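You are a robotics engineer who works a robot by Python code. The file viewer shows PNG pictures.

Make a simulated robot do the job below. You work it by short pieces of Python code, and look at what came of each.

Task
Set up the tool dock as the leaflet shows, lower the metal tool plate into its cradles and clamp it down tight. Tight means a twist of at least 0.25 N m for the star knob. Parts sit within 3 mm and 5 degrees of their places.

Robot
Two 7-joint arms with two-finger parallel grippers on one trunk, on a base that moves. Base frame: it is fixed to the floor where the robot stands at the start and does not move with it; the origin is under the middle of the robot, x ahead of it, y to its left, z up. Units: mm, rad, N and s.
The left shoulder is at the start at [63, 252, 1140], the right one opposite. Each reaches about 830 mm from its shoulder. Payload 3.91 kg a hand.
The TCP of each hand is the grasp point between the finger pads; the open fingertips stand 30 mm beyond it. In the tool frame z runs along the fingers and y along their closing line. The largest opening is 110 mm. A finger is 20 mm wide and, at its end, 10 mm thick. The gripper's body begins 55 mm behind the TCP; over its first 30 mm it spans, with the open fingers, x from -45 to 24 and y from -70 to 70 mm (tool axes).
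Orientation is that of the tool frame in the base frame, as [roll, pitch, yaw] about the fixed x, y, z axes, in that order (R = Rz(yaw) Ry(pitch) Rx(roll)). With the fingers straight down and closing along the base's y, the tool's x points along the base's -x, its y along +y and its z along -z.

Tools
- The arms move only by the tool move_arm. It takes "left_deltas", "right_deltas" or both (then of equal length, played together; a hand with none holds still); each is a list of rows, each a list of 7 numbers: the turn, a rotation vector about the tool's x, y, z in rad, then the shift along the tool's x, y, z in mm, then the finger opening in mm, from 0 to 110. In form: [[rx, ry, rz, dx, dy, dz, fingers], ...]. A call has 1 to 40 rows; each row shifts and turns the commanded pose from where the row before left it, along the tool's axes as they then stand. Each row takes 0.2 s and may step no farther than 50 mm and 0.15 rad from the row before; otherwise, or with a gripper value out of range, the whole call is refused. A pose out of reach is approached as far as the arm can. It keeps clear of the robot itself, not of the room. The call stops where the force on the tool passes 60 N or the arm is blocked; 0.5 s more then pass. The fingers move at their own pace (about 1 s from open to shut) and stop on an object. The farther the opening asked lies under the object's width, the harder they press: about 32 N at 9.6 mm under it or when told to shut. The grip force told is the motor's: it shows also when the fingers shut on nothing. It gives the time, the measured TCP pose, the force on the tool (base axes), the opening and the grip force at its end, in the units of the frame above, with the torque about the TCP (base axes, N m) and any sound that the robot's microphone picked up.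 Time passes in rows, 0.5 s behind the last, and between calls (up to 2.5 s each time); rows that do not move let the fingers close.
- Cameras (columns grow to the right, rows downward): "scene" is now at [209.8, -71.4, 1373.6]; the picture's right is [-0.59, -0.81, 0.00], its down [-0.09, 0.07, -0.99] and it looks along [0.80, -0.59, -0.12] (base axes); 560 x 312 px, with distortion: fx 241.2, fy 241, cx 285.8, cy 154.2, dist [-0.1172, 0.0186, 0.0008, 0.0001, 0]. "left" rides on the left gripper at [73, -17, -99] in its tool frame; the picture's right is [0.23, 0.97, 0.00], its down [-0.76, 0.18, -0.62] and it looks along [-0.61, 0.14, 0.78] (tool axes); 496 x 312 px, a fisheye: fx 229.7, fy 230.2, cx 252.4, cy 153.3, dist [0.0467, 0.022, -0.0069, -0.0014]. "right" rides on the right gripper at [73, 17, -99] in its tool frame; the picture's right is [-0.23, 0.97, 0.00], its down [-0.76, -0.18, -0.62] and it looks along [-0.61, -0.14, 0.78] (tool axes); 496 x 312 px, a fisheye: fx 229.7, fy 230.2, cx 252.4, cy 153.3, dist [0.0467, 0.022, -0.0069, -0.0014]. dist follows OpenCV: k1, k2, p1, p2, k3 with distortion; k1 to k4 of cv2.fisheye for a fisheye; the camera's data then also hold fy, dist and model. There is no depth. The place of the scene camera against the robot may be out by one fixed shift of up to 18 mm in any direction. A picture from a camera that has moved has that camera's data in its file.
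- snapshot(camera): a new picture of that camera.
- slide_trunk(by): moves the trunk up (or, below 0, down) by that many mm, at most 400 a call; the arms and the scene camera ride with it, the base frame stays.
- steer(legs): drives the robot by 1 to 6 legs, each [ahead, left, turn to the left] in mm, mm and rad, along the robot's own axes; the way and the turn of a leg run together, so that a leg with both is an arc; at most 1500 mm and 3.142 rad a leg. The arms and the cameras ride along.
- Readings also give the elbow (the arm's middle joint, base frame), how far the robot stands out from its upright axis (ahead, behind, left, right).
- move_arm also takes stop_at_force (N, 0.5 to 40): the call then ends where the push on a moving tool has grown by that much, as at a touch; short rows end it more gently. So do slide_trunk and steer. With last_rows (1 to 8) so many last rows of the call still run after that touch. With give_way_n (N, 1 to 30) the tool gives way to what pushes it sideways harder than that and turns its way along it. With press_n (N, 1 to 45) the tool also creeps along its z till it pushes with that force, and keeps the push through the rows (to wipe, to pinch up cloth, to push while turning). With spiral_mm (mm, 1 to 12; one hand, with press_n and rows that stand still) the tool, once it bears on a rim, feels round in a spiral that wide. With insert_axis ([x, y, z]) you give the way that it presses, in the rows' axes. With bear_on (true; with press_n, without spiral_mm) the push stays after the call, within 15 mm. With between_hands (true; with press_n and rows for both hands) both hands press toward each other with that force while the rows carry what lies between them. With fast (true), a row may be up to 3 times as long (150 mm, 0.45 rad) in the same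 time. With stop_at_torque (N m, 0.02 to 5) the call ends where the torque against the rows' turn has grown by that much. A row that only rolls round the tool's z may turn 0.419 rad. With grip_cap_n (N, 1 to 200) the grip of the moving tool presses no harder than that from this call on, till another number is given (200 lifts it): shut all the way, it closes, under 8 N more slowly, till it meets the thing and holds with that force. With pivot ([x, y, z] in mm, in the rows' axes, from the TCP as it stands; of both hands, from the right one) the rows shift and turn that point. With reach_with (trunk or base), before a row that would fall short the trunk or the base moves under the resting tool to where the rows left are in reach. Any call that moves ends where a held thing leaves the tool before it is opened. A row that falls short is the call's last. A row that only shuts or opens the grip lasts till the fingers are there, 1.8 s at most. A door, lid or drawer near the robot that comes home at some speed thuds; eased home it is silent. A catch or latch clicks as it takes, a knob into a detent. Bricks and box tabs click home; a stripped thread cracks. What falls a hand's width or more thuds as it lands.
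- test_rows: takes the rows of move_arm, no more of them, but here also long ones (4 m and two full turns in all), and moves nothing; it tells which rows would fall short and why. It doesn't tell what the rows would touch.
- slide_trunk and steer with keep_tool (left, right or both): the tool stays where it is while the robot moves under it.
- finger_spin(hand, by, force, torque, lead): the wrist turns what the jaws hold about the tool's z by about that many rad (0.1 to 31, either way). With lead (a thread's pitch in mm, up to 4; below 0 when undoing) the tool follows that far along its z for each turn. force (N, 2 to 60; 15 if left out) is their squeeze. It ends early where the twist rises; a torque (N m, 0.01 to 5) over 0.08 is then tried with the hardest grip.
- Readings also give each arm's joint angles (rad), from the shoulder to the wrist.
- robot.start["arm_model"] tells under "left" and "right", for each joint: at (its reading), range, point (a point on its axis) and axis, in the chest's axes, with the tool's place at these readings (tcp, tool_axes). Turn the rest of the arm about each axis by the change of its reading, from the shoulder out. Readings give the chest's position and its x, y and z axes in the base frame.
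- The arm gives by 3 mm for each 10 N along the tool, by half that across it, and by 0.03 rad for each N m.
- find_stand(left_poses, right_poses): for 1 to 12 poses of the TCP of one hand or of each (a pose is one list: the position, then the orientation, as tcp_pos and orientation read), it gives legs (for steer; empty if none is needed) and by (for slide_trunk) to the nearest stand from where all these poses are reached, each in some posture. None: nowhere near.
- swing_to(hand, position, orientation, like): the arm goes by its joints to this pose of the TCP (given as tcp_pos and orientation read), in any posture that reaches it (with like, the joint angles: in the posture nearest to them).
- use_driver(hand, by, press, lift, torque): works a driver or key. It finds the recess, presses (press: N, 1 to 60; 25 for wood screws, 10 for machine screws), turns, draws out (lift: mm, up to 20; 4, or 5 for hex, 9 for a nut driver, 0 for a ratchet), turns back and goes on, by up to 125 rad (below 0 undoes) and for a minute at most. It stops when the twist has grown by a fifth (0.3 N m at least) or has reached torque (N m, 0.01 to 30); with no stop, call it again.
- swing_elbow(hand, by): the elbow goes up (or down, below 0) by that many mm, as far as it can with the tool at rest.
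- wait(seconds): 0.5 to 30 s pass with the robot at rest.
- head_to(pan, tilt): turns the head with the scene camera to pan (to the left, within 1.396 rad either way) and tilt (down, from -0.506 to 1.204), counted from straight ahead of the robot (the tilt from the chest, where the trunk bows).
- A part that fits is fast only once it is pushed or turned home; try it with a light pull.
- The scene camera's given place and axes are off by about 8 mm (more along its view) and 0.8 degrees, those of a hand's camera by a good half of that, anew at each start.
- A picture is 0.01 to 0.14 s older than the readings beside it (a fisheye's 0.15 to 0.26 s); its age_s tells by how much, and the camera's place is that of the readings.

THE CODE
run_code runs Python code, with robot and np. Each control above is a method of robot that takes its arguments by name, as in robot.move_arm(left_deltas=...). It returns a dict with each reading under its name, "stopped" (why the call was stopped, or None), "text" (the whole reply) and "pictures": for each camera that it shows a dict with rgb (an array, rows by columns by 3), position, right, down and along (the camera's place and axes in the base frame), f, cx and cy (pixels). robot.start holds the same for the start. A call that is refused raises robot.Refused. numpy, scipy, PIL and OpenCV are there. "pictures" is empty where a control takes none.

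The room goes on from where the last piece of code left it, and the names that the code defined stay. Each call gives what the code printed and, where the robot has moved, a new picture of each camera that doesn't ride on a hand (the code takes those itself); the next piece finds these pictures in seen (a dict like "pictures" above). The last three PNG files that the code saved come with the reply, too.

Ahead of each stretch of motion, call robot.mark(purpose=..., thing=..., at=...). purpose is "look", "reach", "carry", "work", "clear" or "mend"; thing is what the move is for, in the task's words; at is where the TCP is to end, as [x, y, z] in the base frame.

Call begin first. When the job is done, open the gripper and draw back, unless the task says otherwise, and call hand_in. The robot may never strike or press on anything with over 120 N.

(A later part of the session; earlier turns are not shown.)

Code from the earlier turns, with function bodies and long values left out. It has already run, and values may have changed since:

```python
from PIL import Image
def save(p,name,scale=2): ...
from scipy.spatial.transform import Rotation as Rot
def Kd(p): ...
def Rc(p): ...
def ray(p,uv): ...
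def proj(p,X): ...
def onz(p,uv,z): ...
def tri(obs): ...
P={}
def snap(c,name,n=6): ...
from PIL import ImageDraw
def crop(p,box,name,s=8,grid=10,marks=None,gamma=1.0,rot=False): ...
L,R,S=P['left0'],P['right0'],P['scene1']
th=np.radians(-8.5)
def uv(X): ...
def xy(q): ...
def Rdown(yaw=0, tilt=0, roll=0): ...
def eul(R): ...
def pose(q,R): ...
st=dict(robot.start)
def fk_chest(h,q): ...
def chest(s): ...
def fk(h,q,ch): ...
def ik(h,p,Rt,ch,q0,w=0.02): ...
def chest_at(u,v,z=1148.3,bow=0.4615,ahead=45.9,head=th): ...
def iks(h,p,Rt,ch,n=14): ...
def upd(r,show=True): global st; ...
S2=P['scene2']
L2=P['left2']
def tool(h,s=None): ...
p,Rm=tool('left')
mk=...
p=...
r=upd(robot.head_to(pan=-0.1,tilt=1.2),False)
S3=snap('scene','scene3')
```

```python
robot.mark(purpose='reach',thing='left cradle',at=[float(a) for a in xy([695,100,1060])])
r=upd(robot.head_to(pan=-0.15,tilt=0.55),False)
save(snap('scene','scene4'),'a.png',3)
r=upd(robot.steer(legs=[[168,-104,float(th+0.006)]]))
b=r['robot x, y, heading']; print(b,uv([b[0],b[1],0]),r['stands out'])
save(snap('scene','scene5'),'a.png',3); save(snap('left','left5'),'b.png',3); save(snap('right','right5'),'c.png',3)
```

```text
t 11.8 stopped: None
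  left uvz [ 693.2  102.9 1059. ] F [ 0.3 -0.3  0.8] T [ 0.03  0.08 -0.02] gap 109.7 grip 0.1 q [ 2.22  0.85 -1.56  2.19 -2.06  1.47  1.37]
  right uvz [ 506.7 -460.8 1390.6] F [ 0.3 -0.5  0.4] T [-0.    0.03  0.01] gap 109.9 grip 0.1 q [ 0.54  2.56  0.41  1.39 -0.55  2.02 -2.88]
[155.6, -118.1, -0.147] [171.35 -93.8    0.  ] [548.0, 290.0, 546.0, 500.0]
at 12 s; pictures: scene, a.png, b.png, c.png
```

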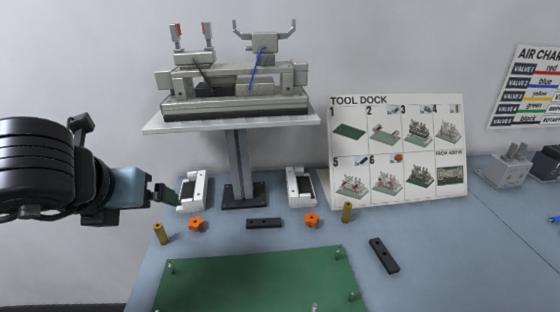

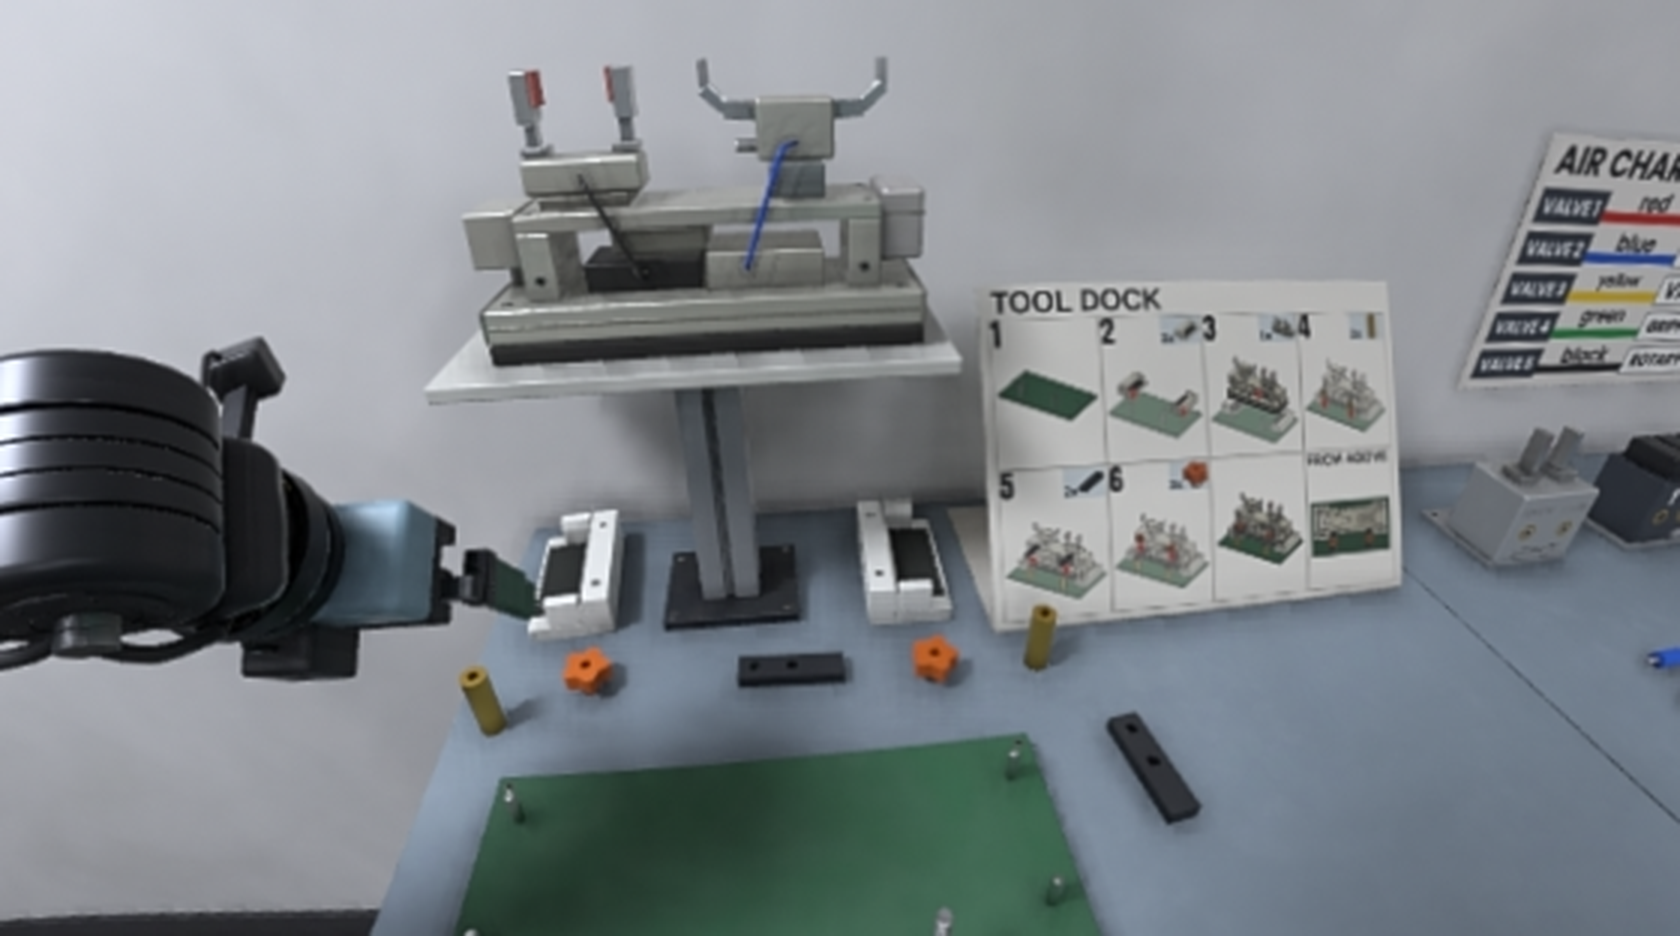

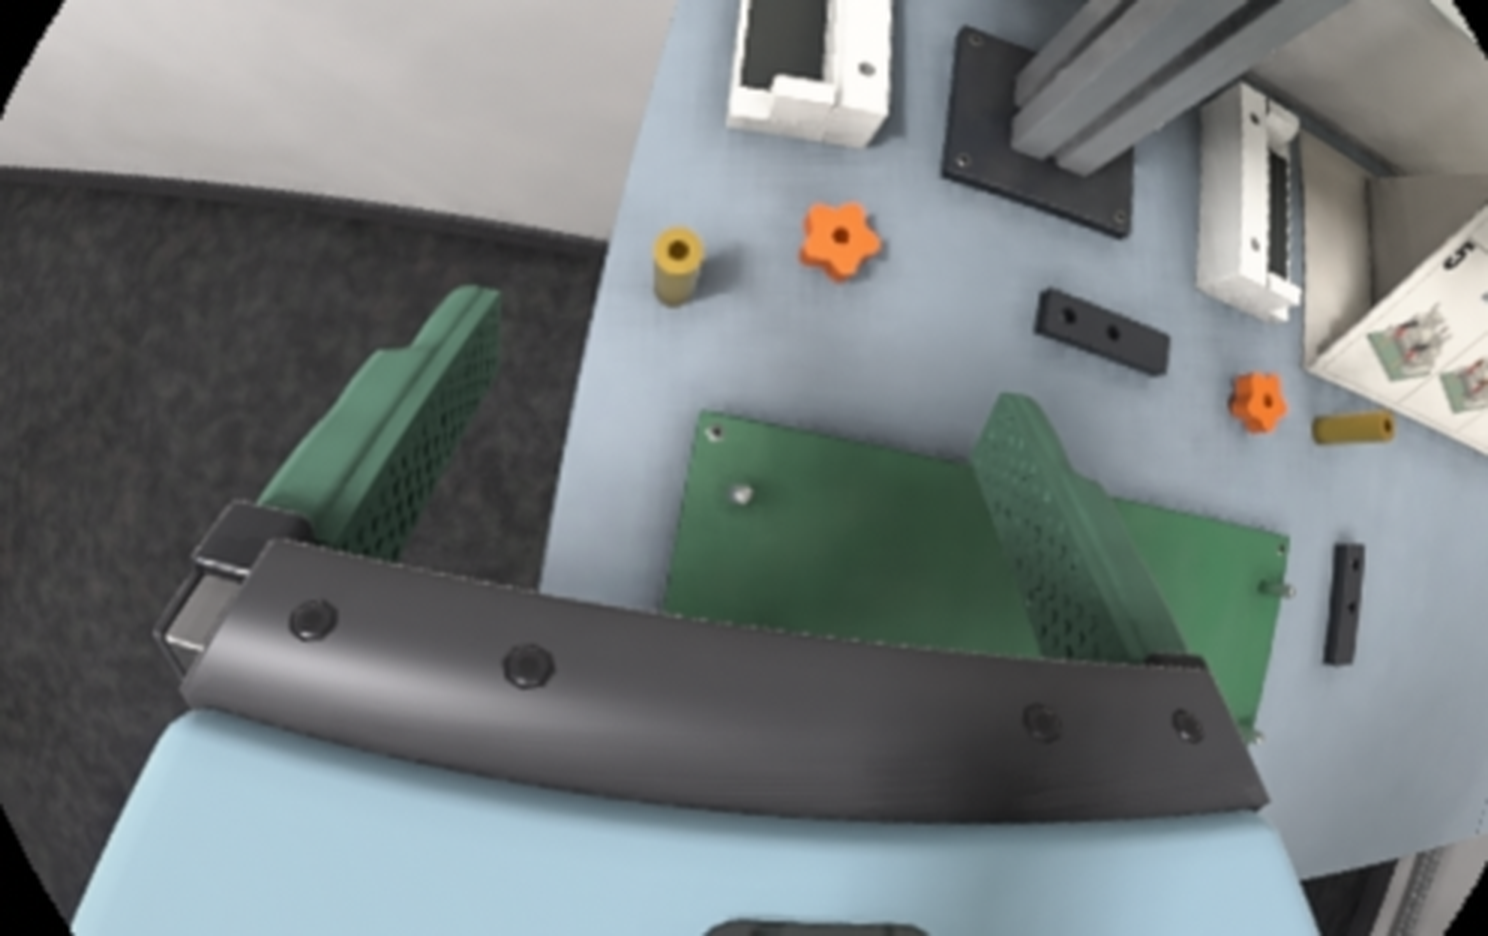

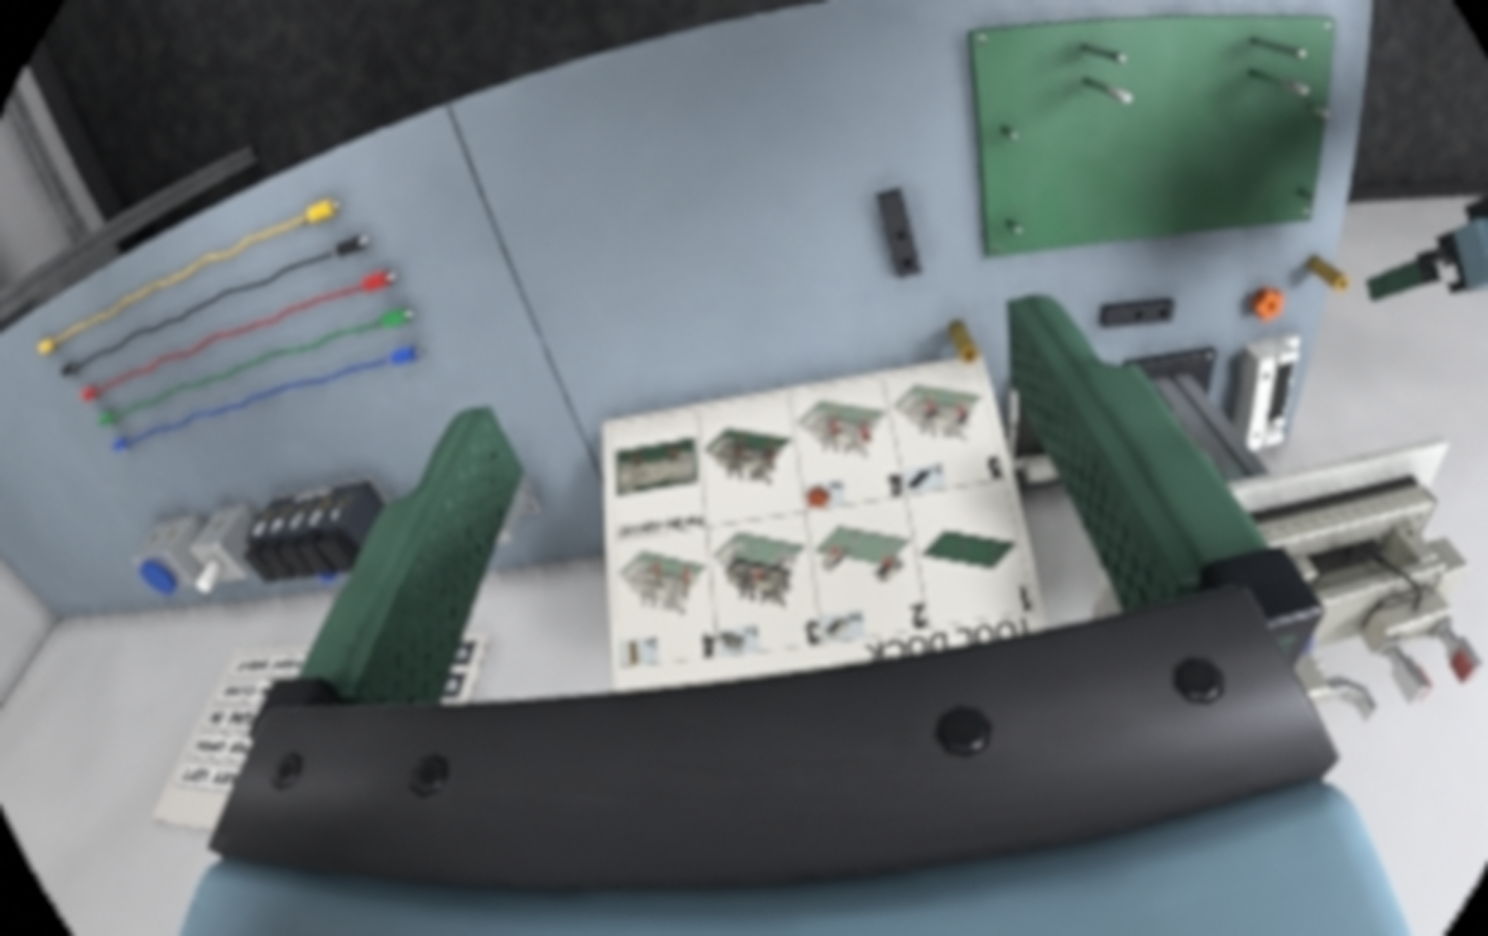

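```python
S5=snap('scene','scene5',16)
crop(S5,(325,98,470,210),'a.png',11,0)
crop(S5,(138,12,325,140),'b.png',9,10)
crop(P['left5'],(200,0,470,180),'c.png',6,10)
```

```text
at 12 s; pictures: a.png, b.png, c.png
```

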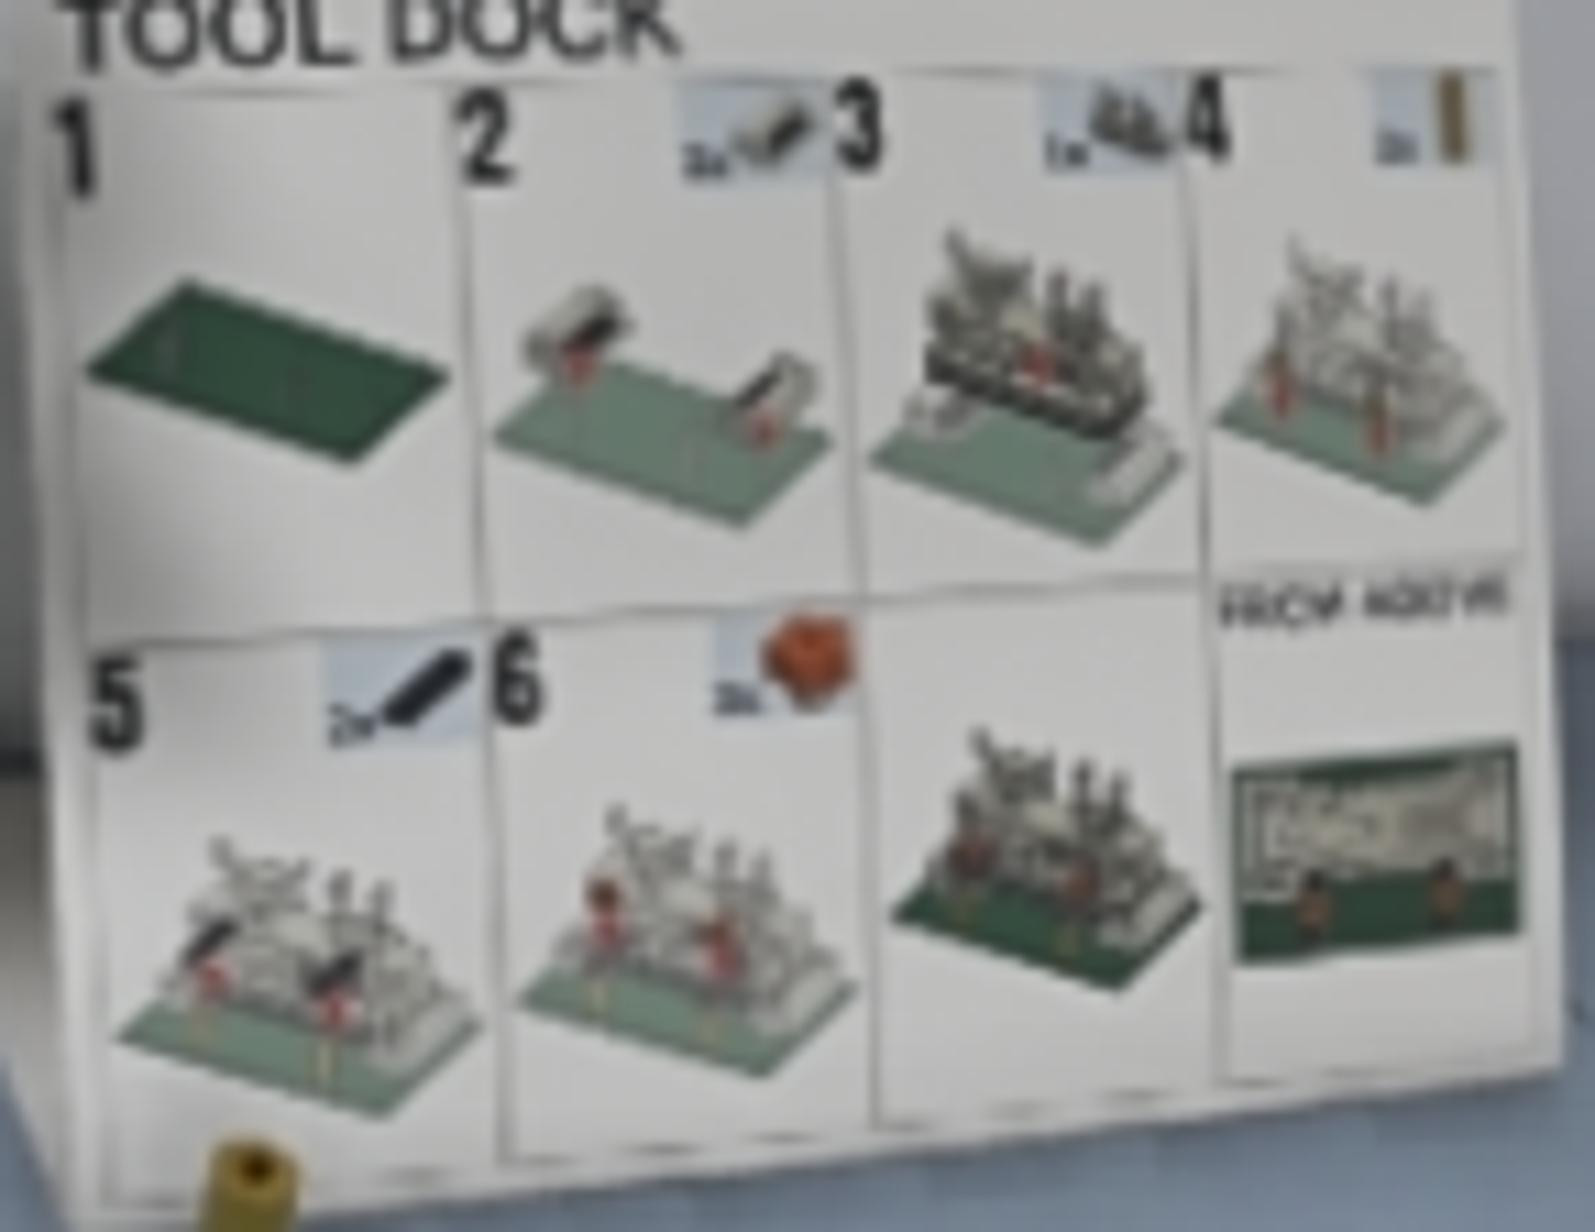

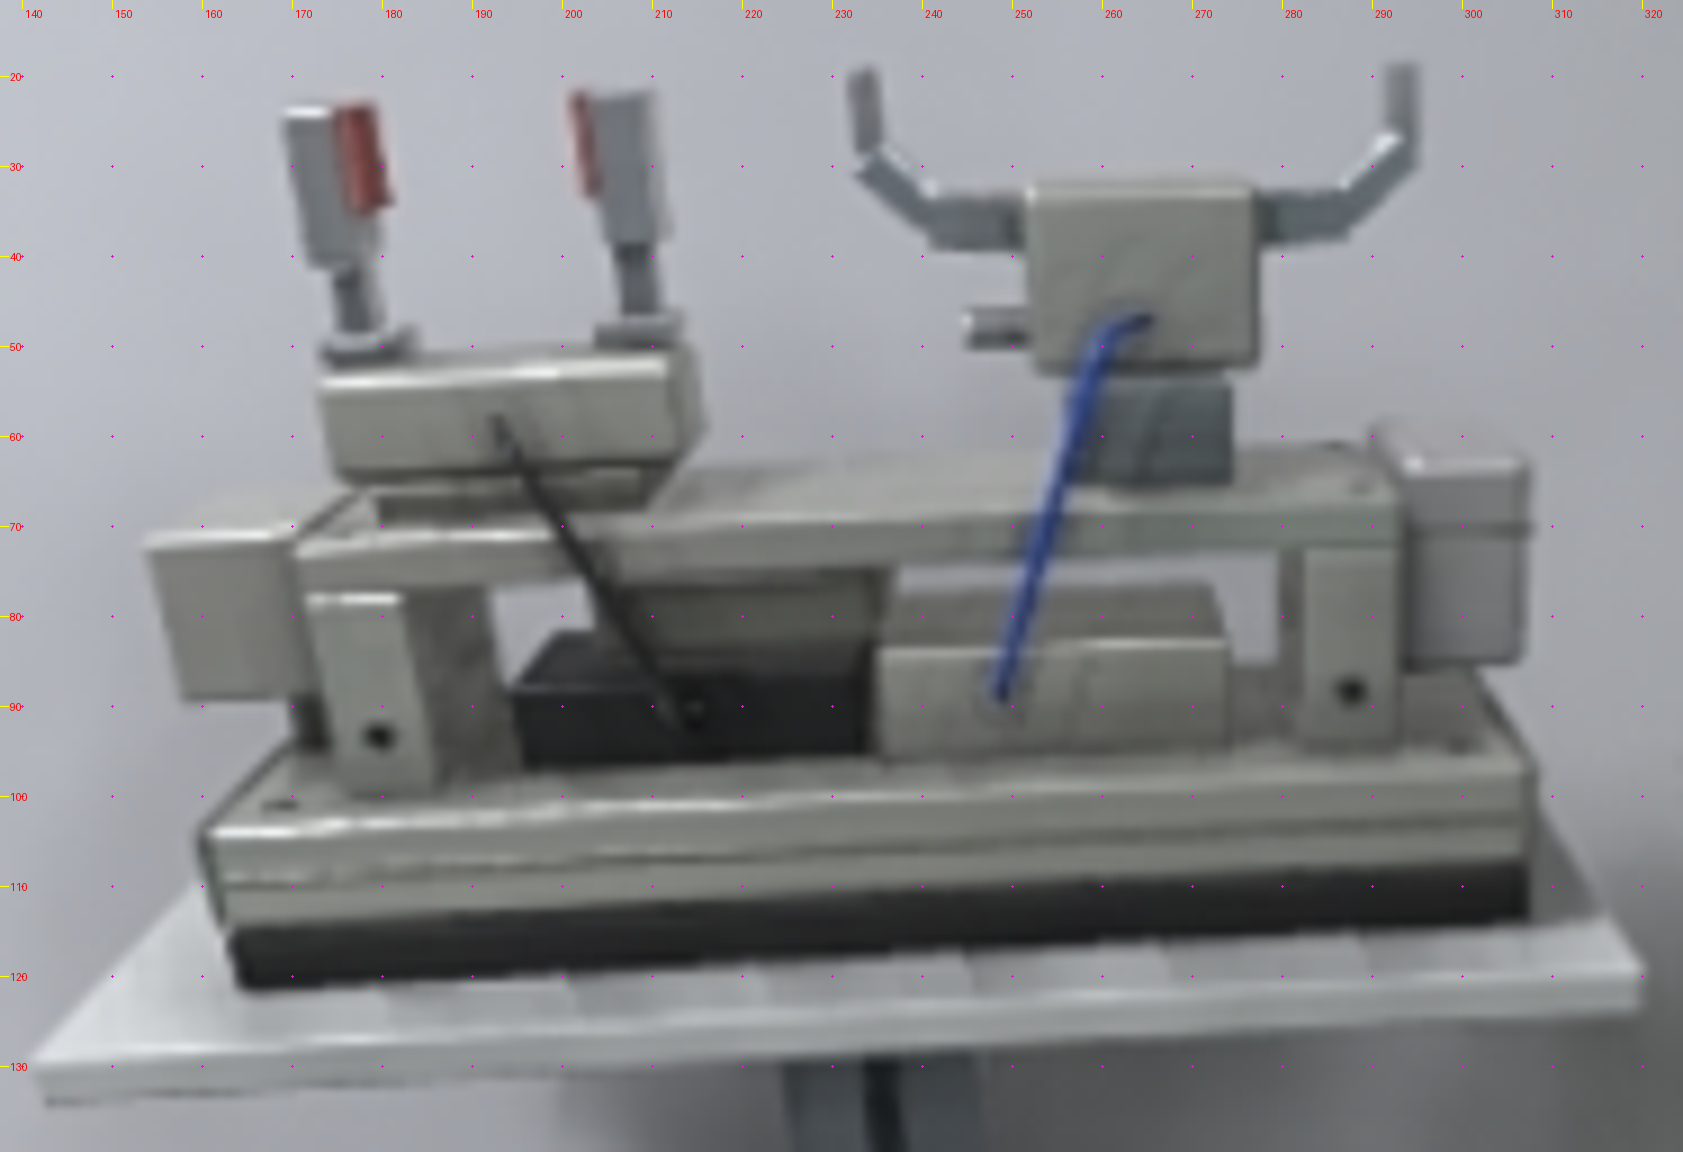

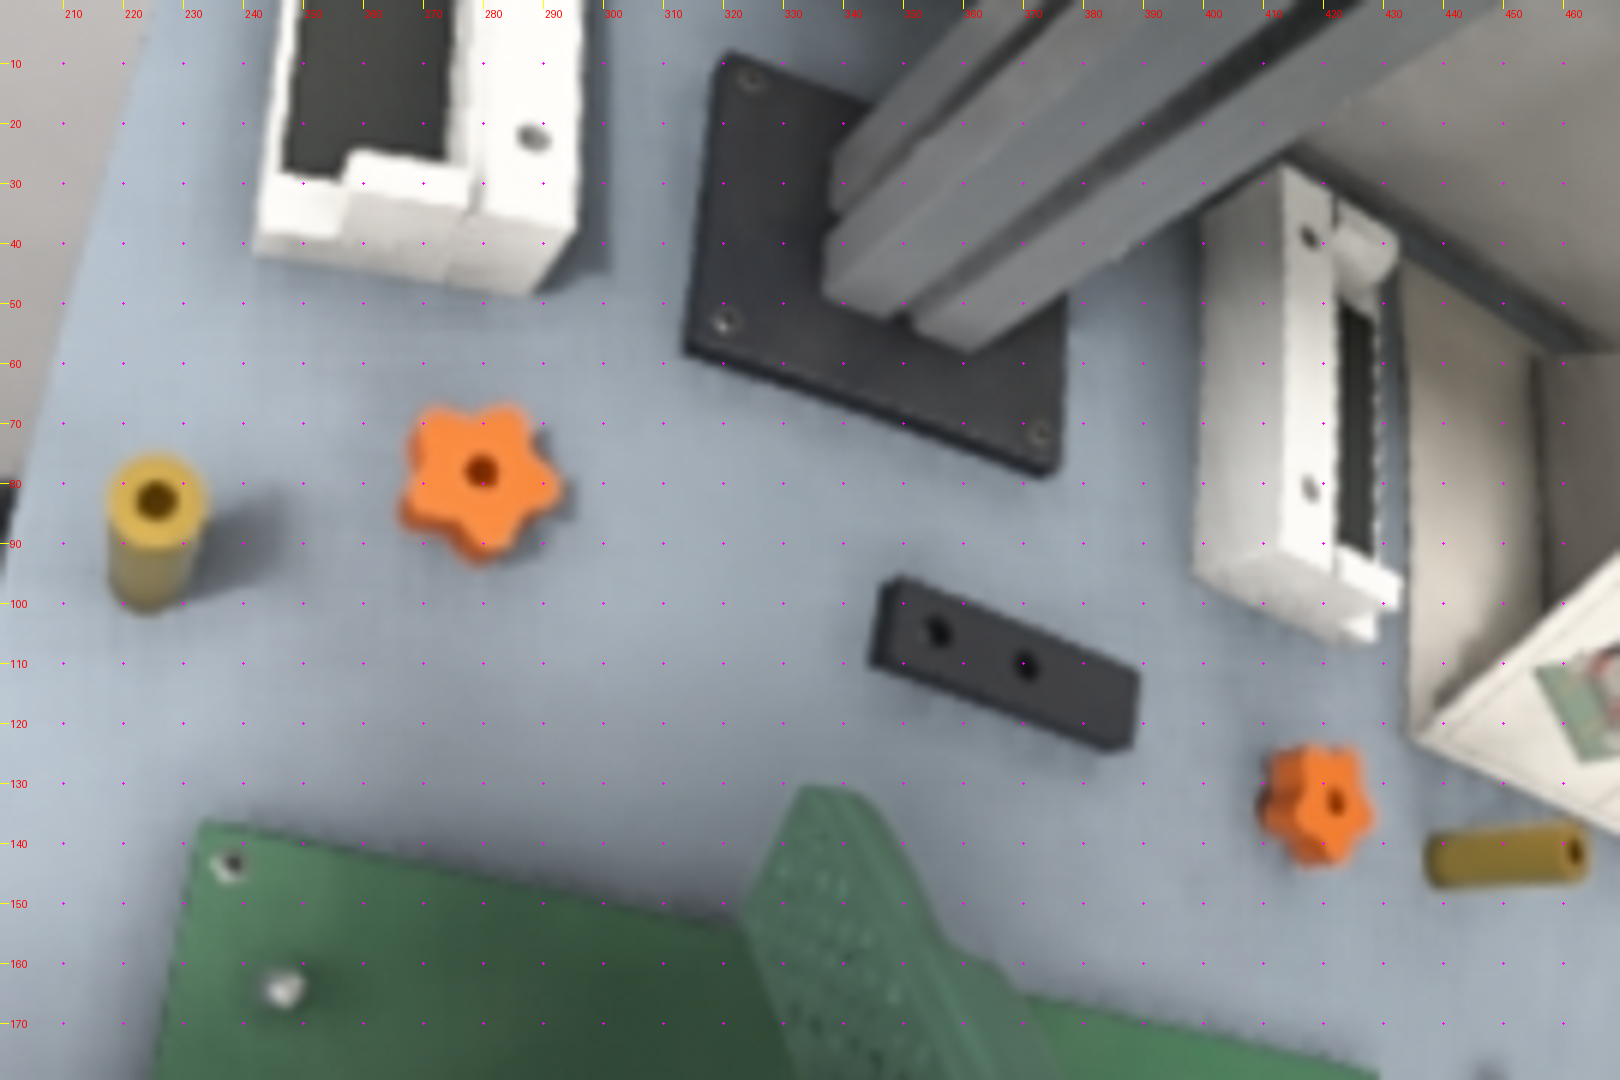

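```python
from scipy.ndimage import map_coordinates, gaussian_filter
PT={'slL':[783,125,918],'slR':[801,-313,916],'knL':[810,55,893],'knR':[792,-223,891],'bLm':[810,-108,874],'bLe':[812,-78,874],'bRm':[685,-362,872],'bRe':[716,-359,872],
'cL1':[900,60,903],'cL2':[990,65,903],'cR1':[877,-192,903],'cR2':[968,-196,903],
'pRn':[597,-253.5,894],'pRf':[689,-253.5,894],'pLn':[597,82.5,894],'pLf':[689,82.5,894],
'poR':[529.5,-172.5,944],'poL':[529.5,4,944],'stR':[560,-172.5,955],'stL':[560,4,955],
'kNR':[507,-275.3,870],'kNL':[507,105.5,870],'kFR':[726,-277,870],'kFL':[726,105,870]}
PT={k:xy(v) for k,v in PT.items()}
def sheet(p,names,fn,uvs=None,h=9,s=11,cols=8):
    tiles=[]
    for n in names:
        u=proj(p,PT[n]) if uvs is None or n not in uvs else np.array(uvs[n])
        H,W=p['rgb'].shape[:2]
        if not(1<u[0]<W-2 and 1<u[1]<H-2): continue
        x0,y0=int(round(u[0]))-h,int(round(u[1]))-h
        im=Image.fromarray(p['rgb']).crop((x0,y0,x0+2*h+1,y0+2*h+1)).resize(((2*h+1)*s,)*2,Image.BICUBIC)
        d=ImageDraw.Draw(im); X=(u[0]-x0+.5)*s;Y=(u[1]-y0+.5)*s
        d.line([X-5,Y,X+5,Y],fill=(0,255,255)); d.line([X,Y-5,X,Y+5],fill=(0,255,255))
        for i in range(2*h+1): d.line([(i+.5)*s,0,(i+.5)*s,3],fill=(255,255,0)); d.line([0,(i+.5)*s,3,(i+.5)*s],fill=(255,255,0))
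        d.text((5,5),f'{n} {u[0]:.1f},{u[1]:.1f}',fill=(255,0,255)); tiles.append(im)
    w=(2*h+1)*s+2; out=Image.new('RGB',(w*cols,w*((len(tiles)+cols-1)//cols)))
    for i,t in enumerate(tiles): out.paste(t,((i%cols)*w,(i//cols)*w))
    if fn: out.save(fn)
    return out
def blob(p,u,r=2.0,search=3,sign=-1,chn=None):
    g=p['rgb'].astype(float); g=g.mean(2) if chn is None else g[...,chn]
    D=sign*(gaussian_filter(g,r*0.6)-gaussian_filter(g,r*1.1))
    xs=np.arange(-search,search+.01,0.05); X,Y=np.meshgrid(u[0]+xs,u[1]+xs)
    v=map_coordinates(D,[Y,X],order=3,mode='nearest'); i=np.unravel_index(v.argmax(),v.shape)
    return np.array([X[i],Y[i]])
def vstack(ims,fn):
    out=Image.new('RGB',(max(i.width for i in ims),sum(i.height+8 for i in ims)),(255,255,255)); y=0
    for i in ims: out.paste(i,(0,y)); y+=i.height+8
    out.save(fn)
vstack([sheet(P[n],PT,None) for n in ['left2','left5']],'a.png')
vstack([sheet(P[n],PT,None) for n in ['right5','scene5']],'b.png')
vstack([sheet(P[n],PT,None) for n in ['scene2','scene4']],'c.png')
```

```text
at 12 s; pictures: a.png, b.png, c.png
```

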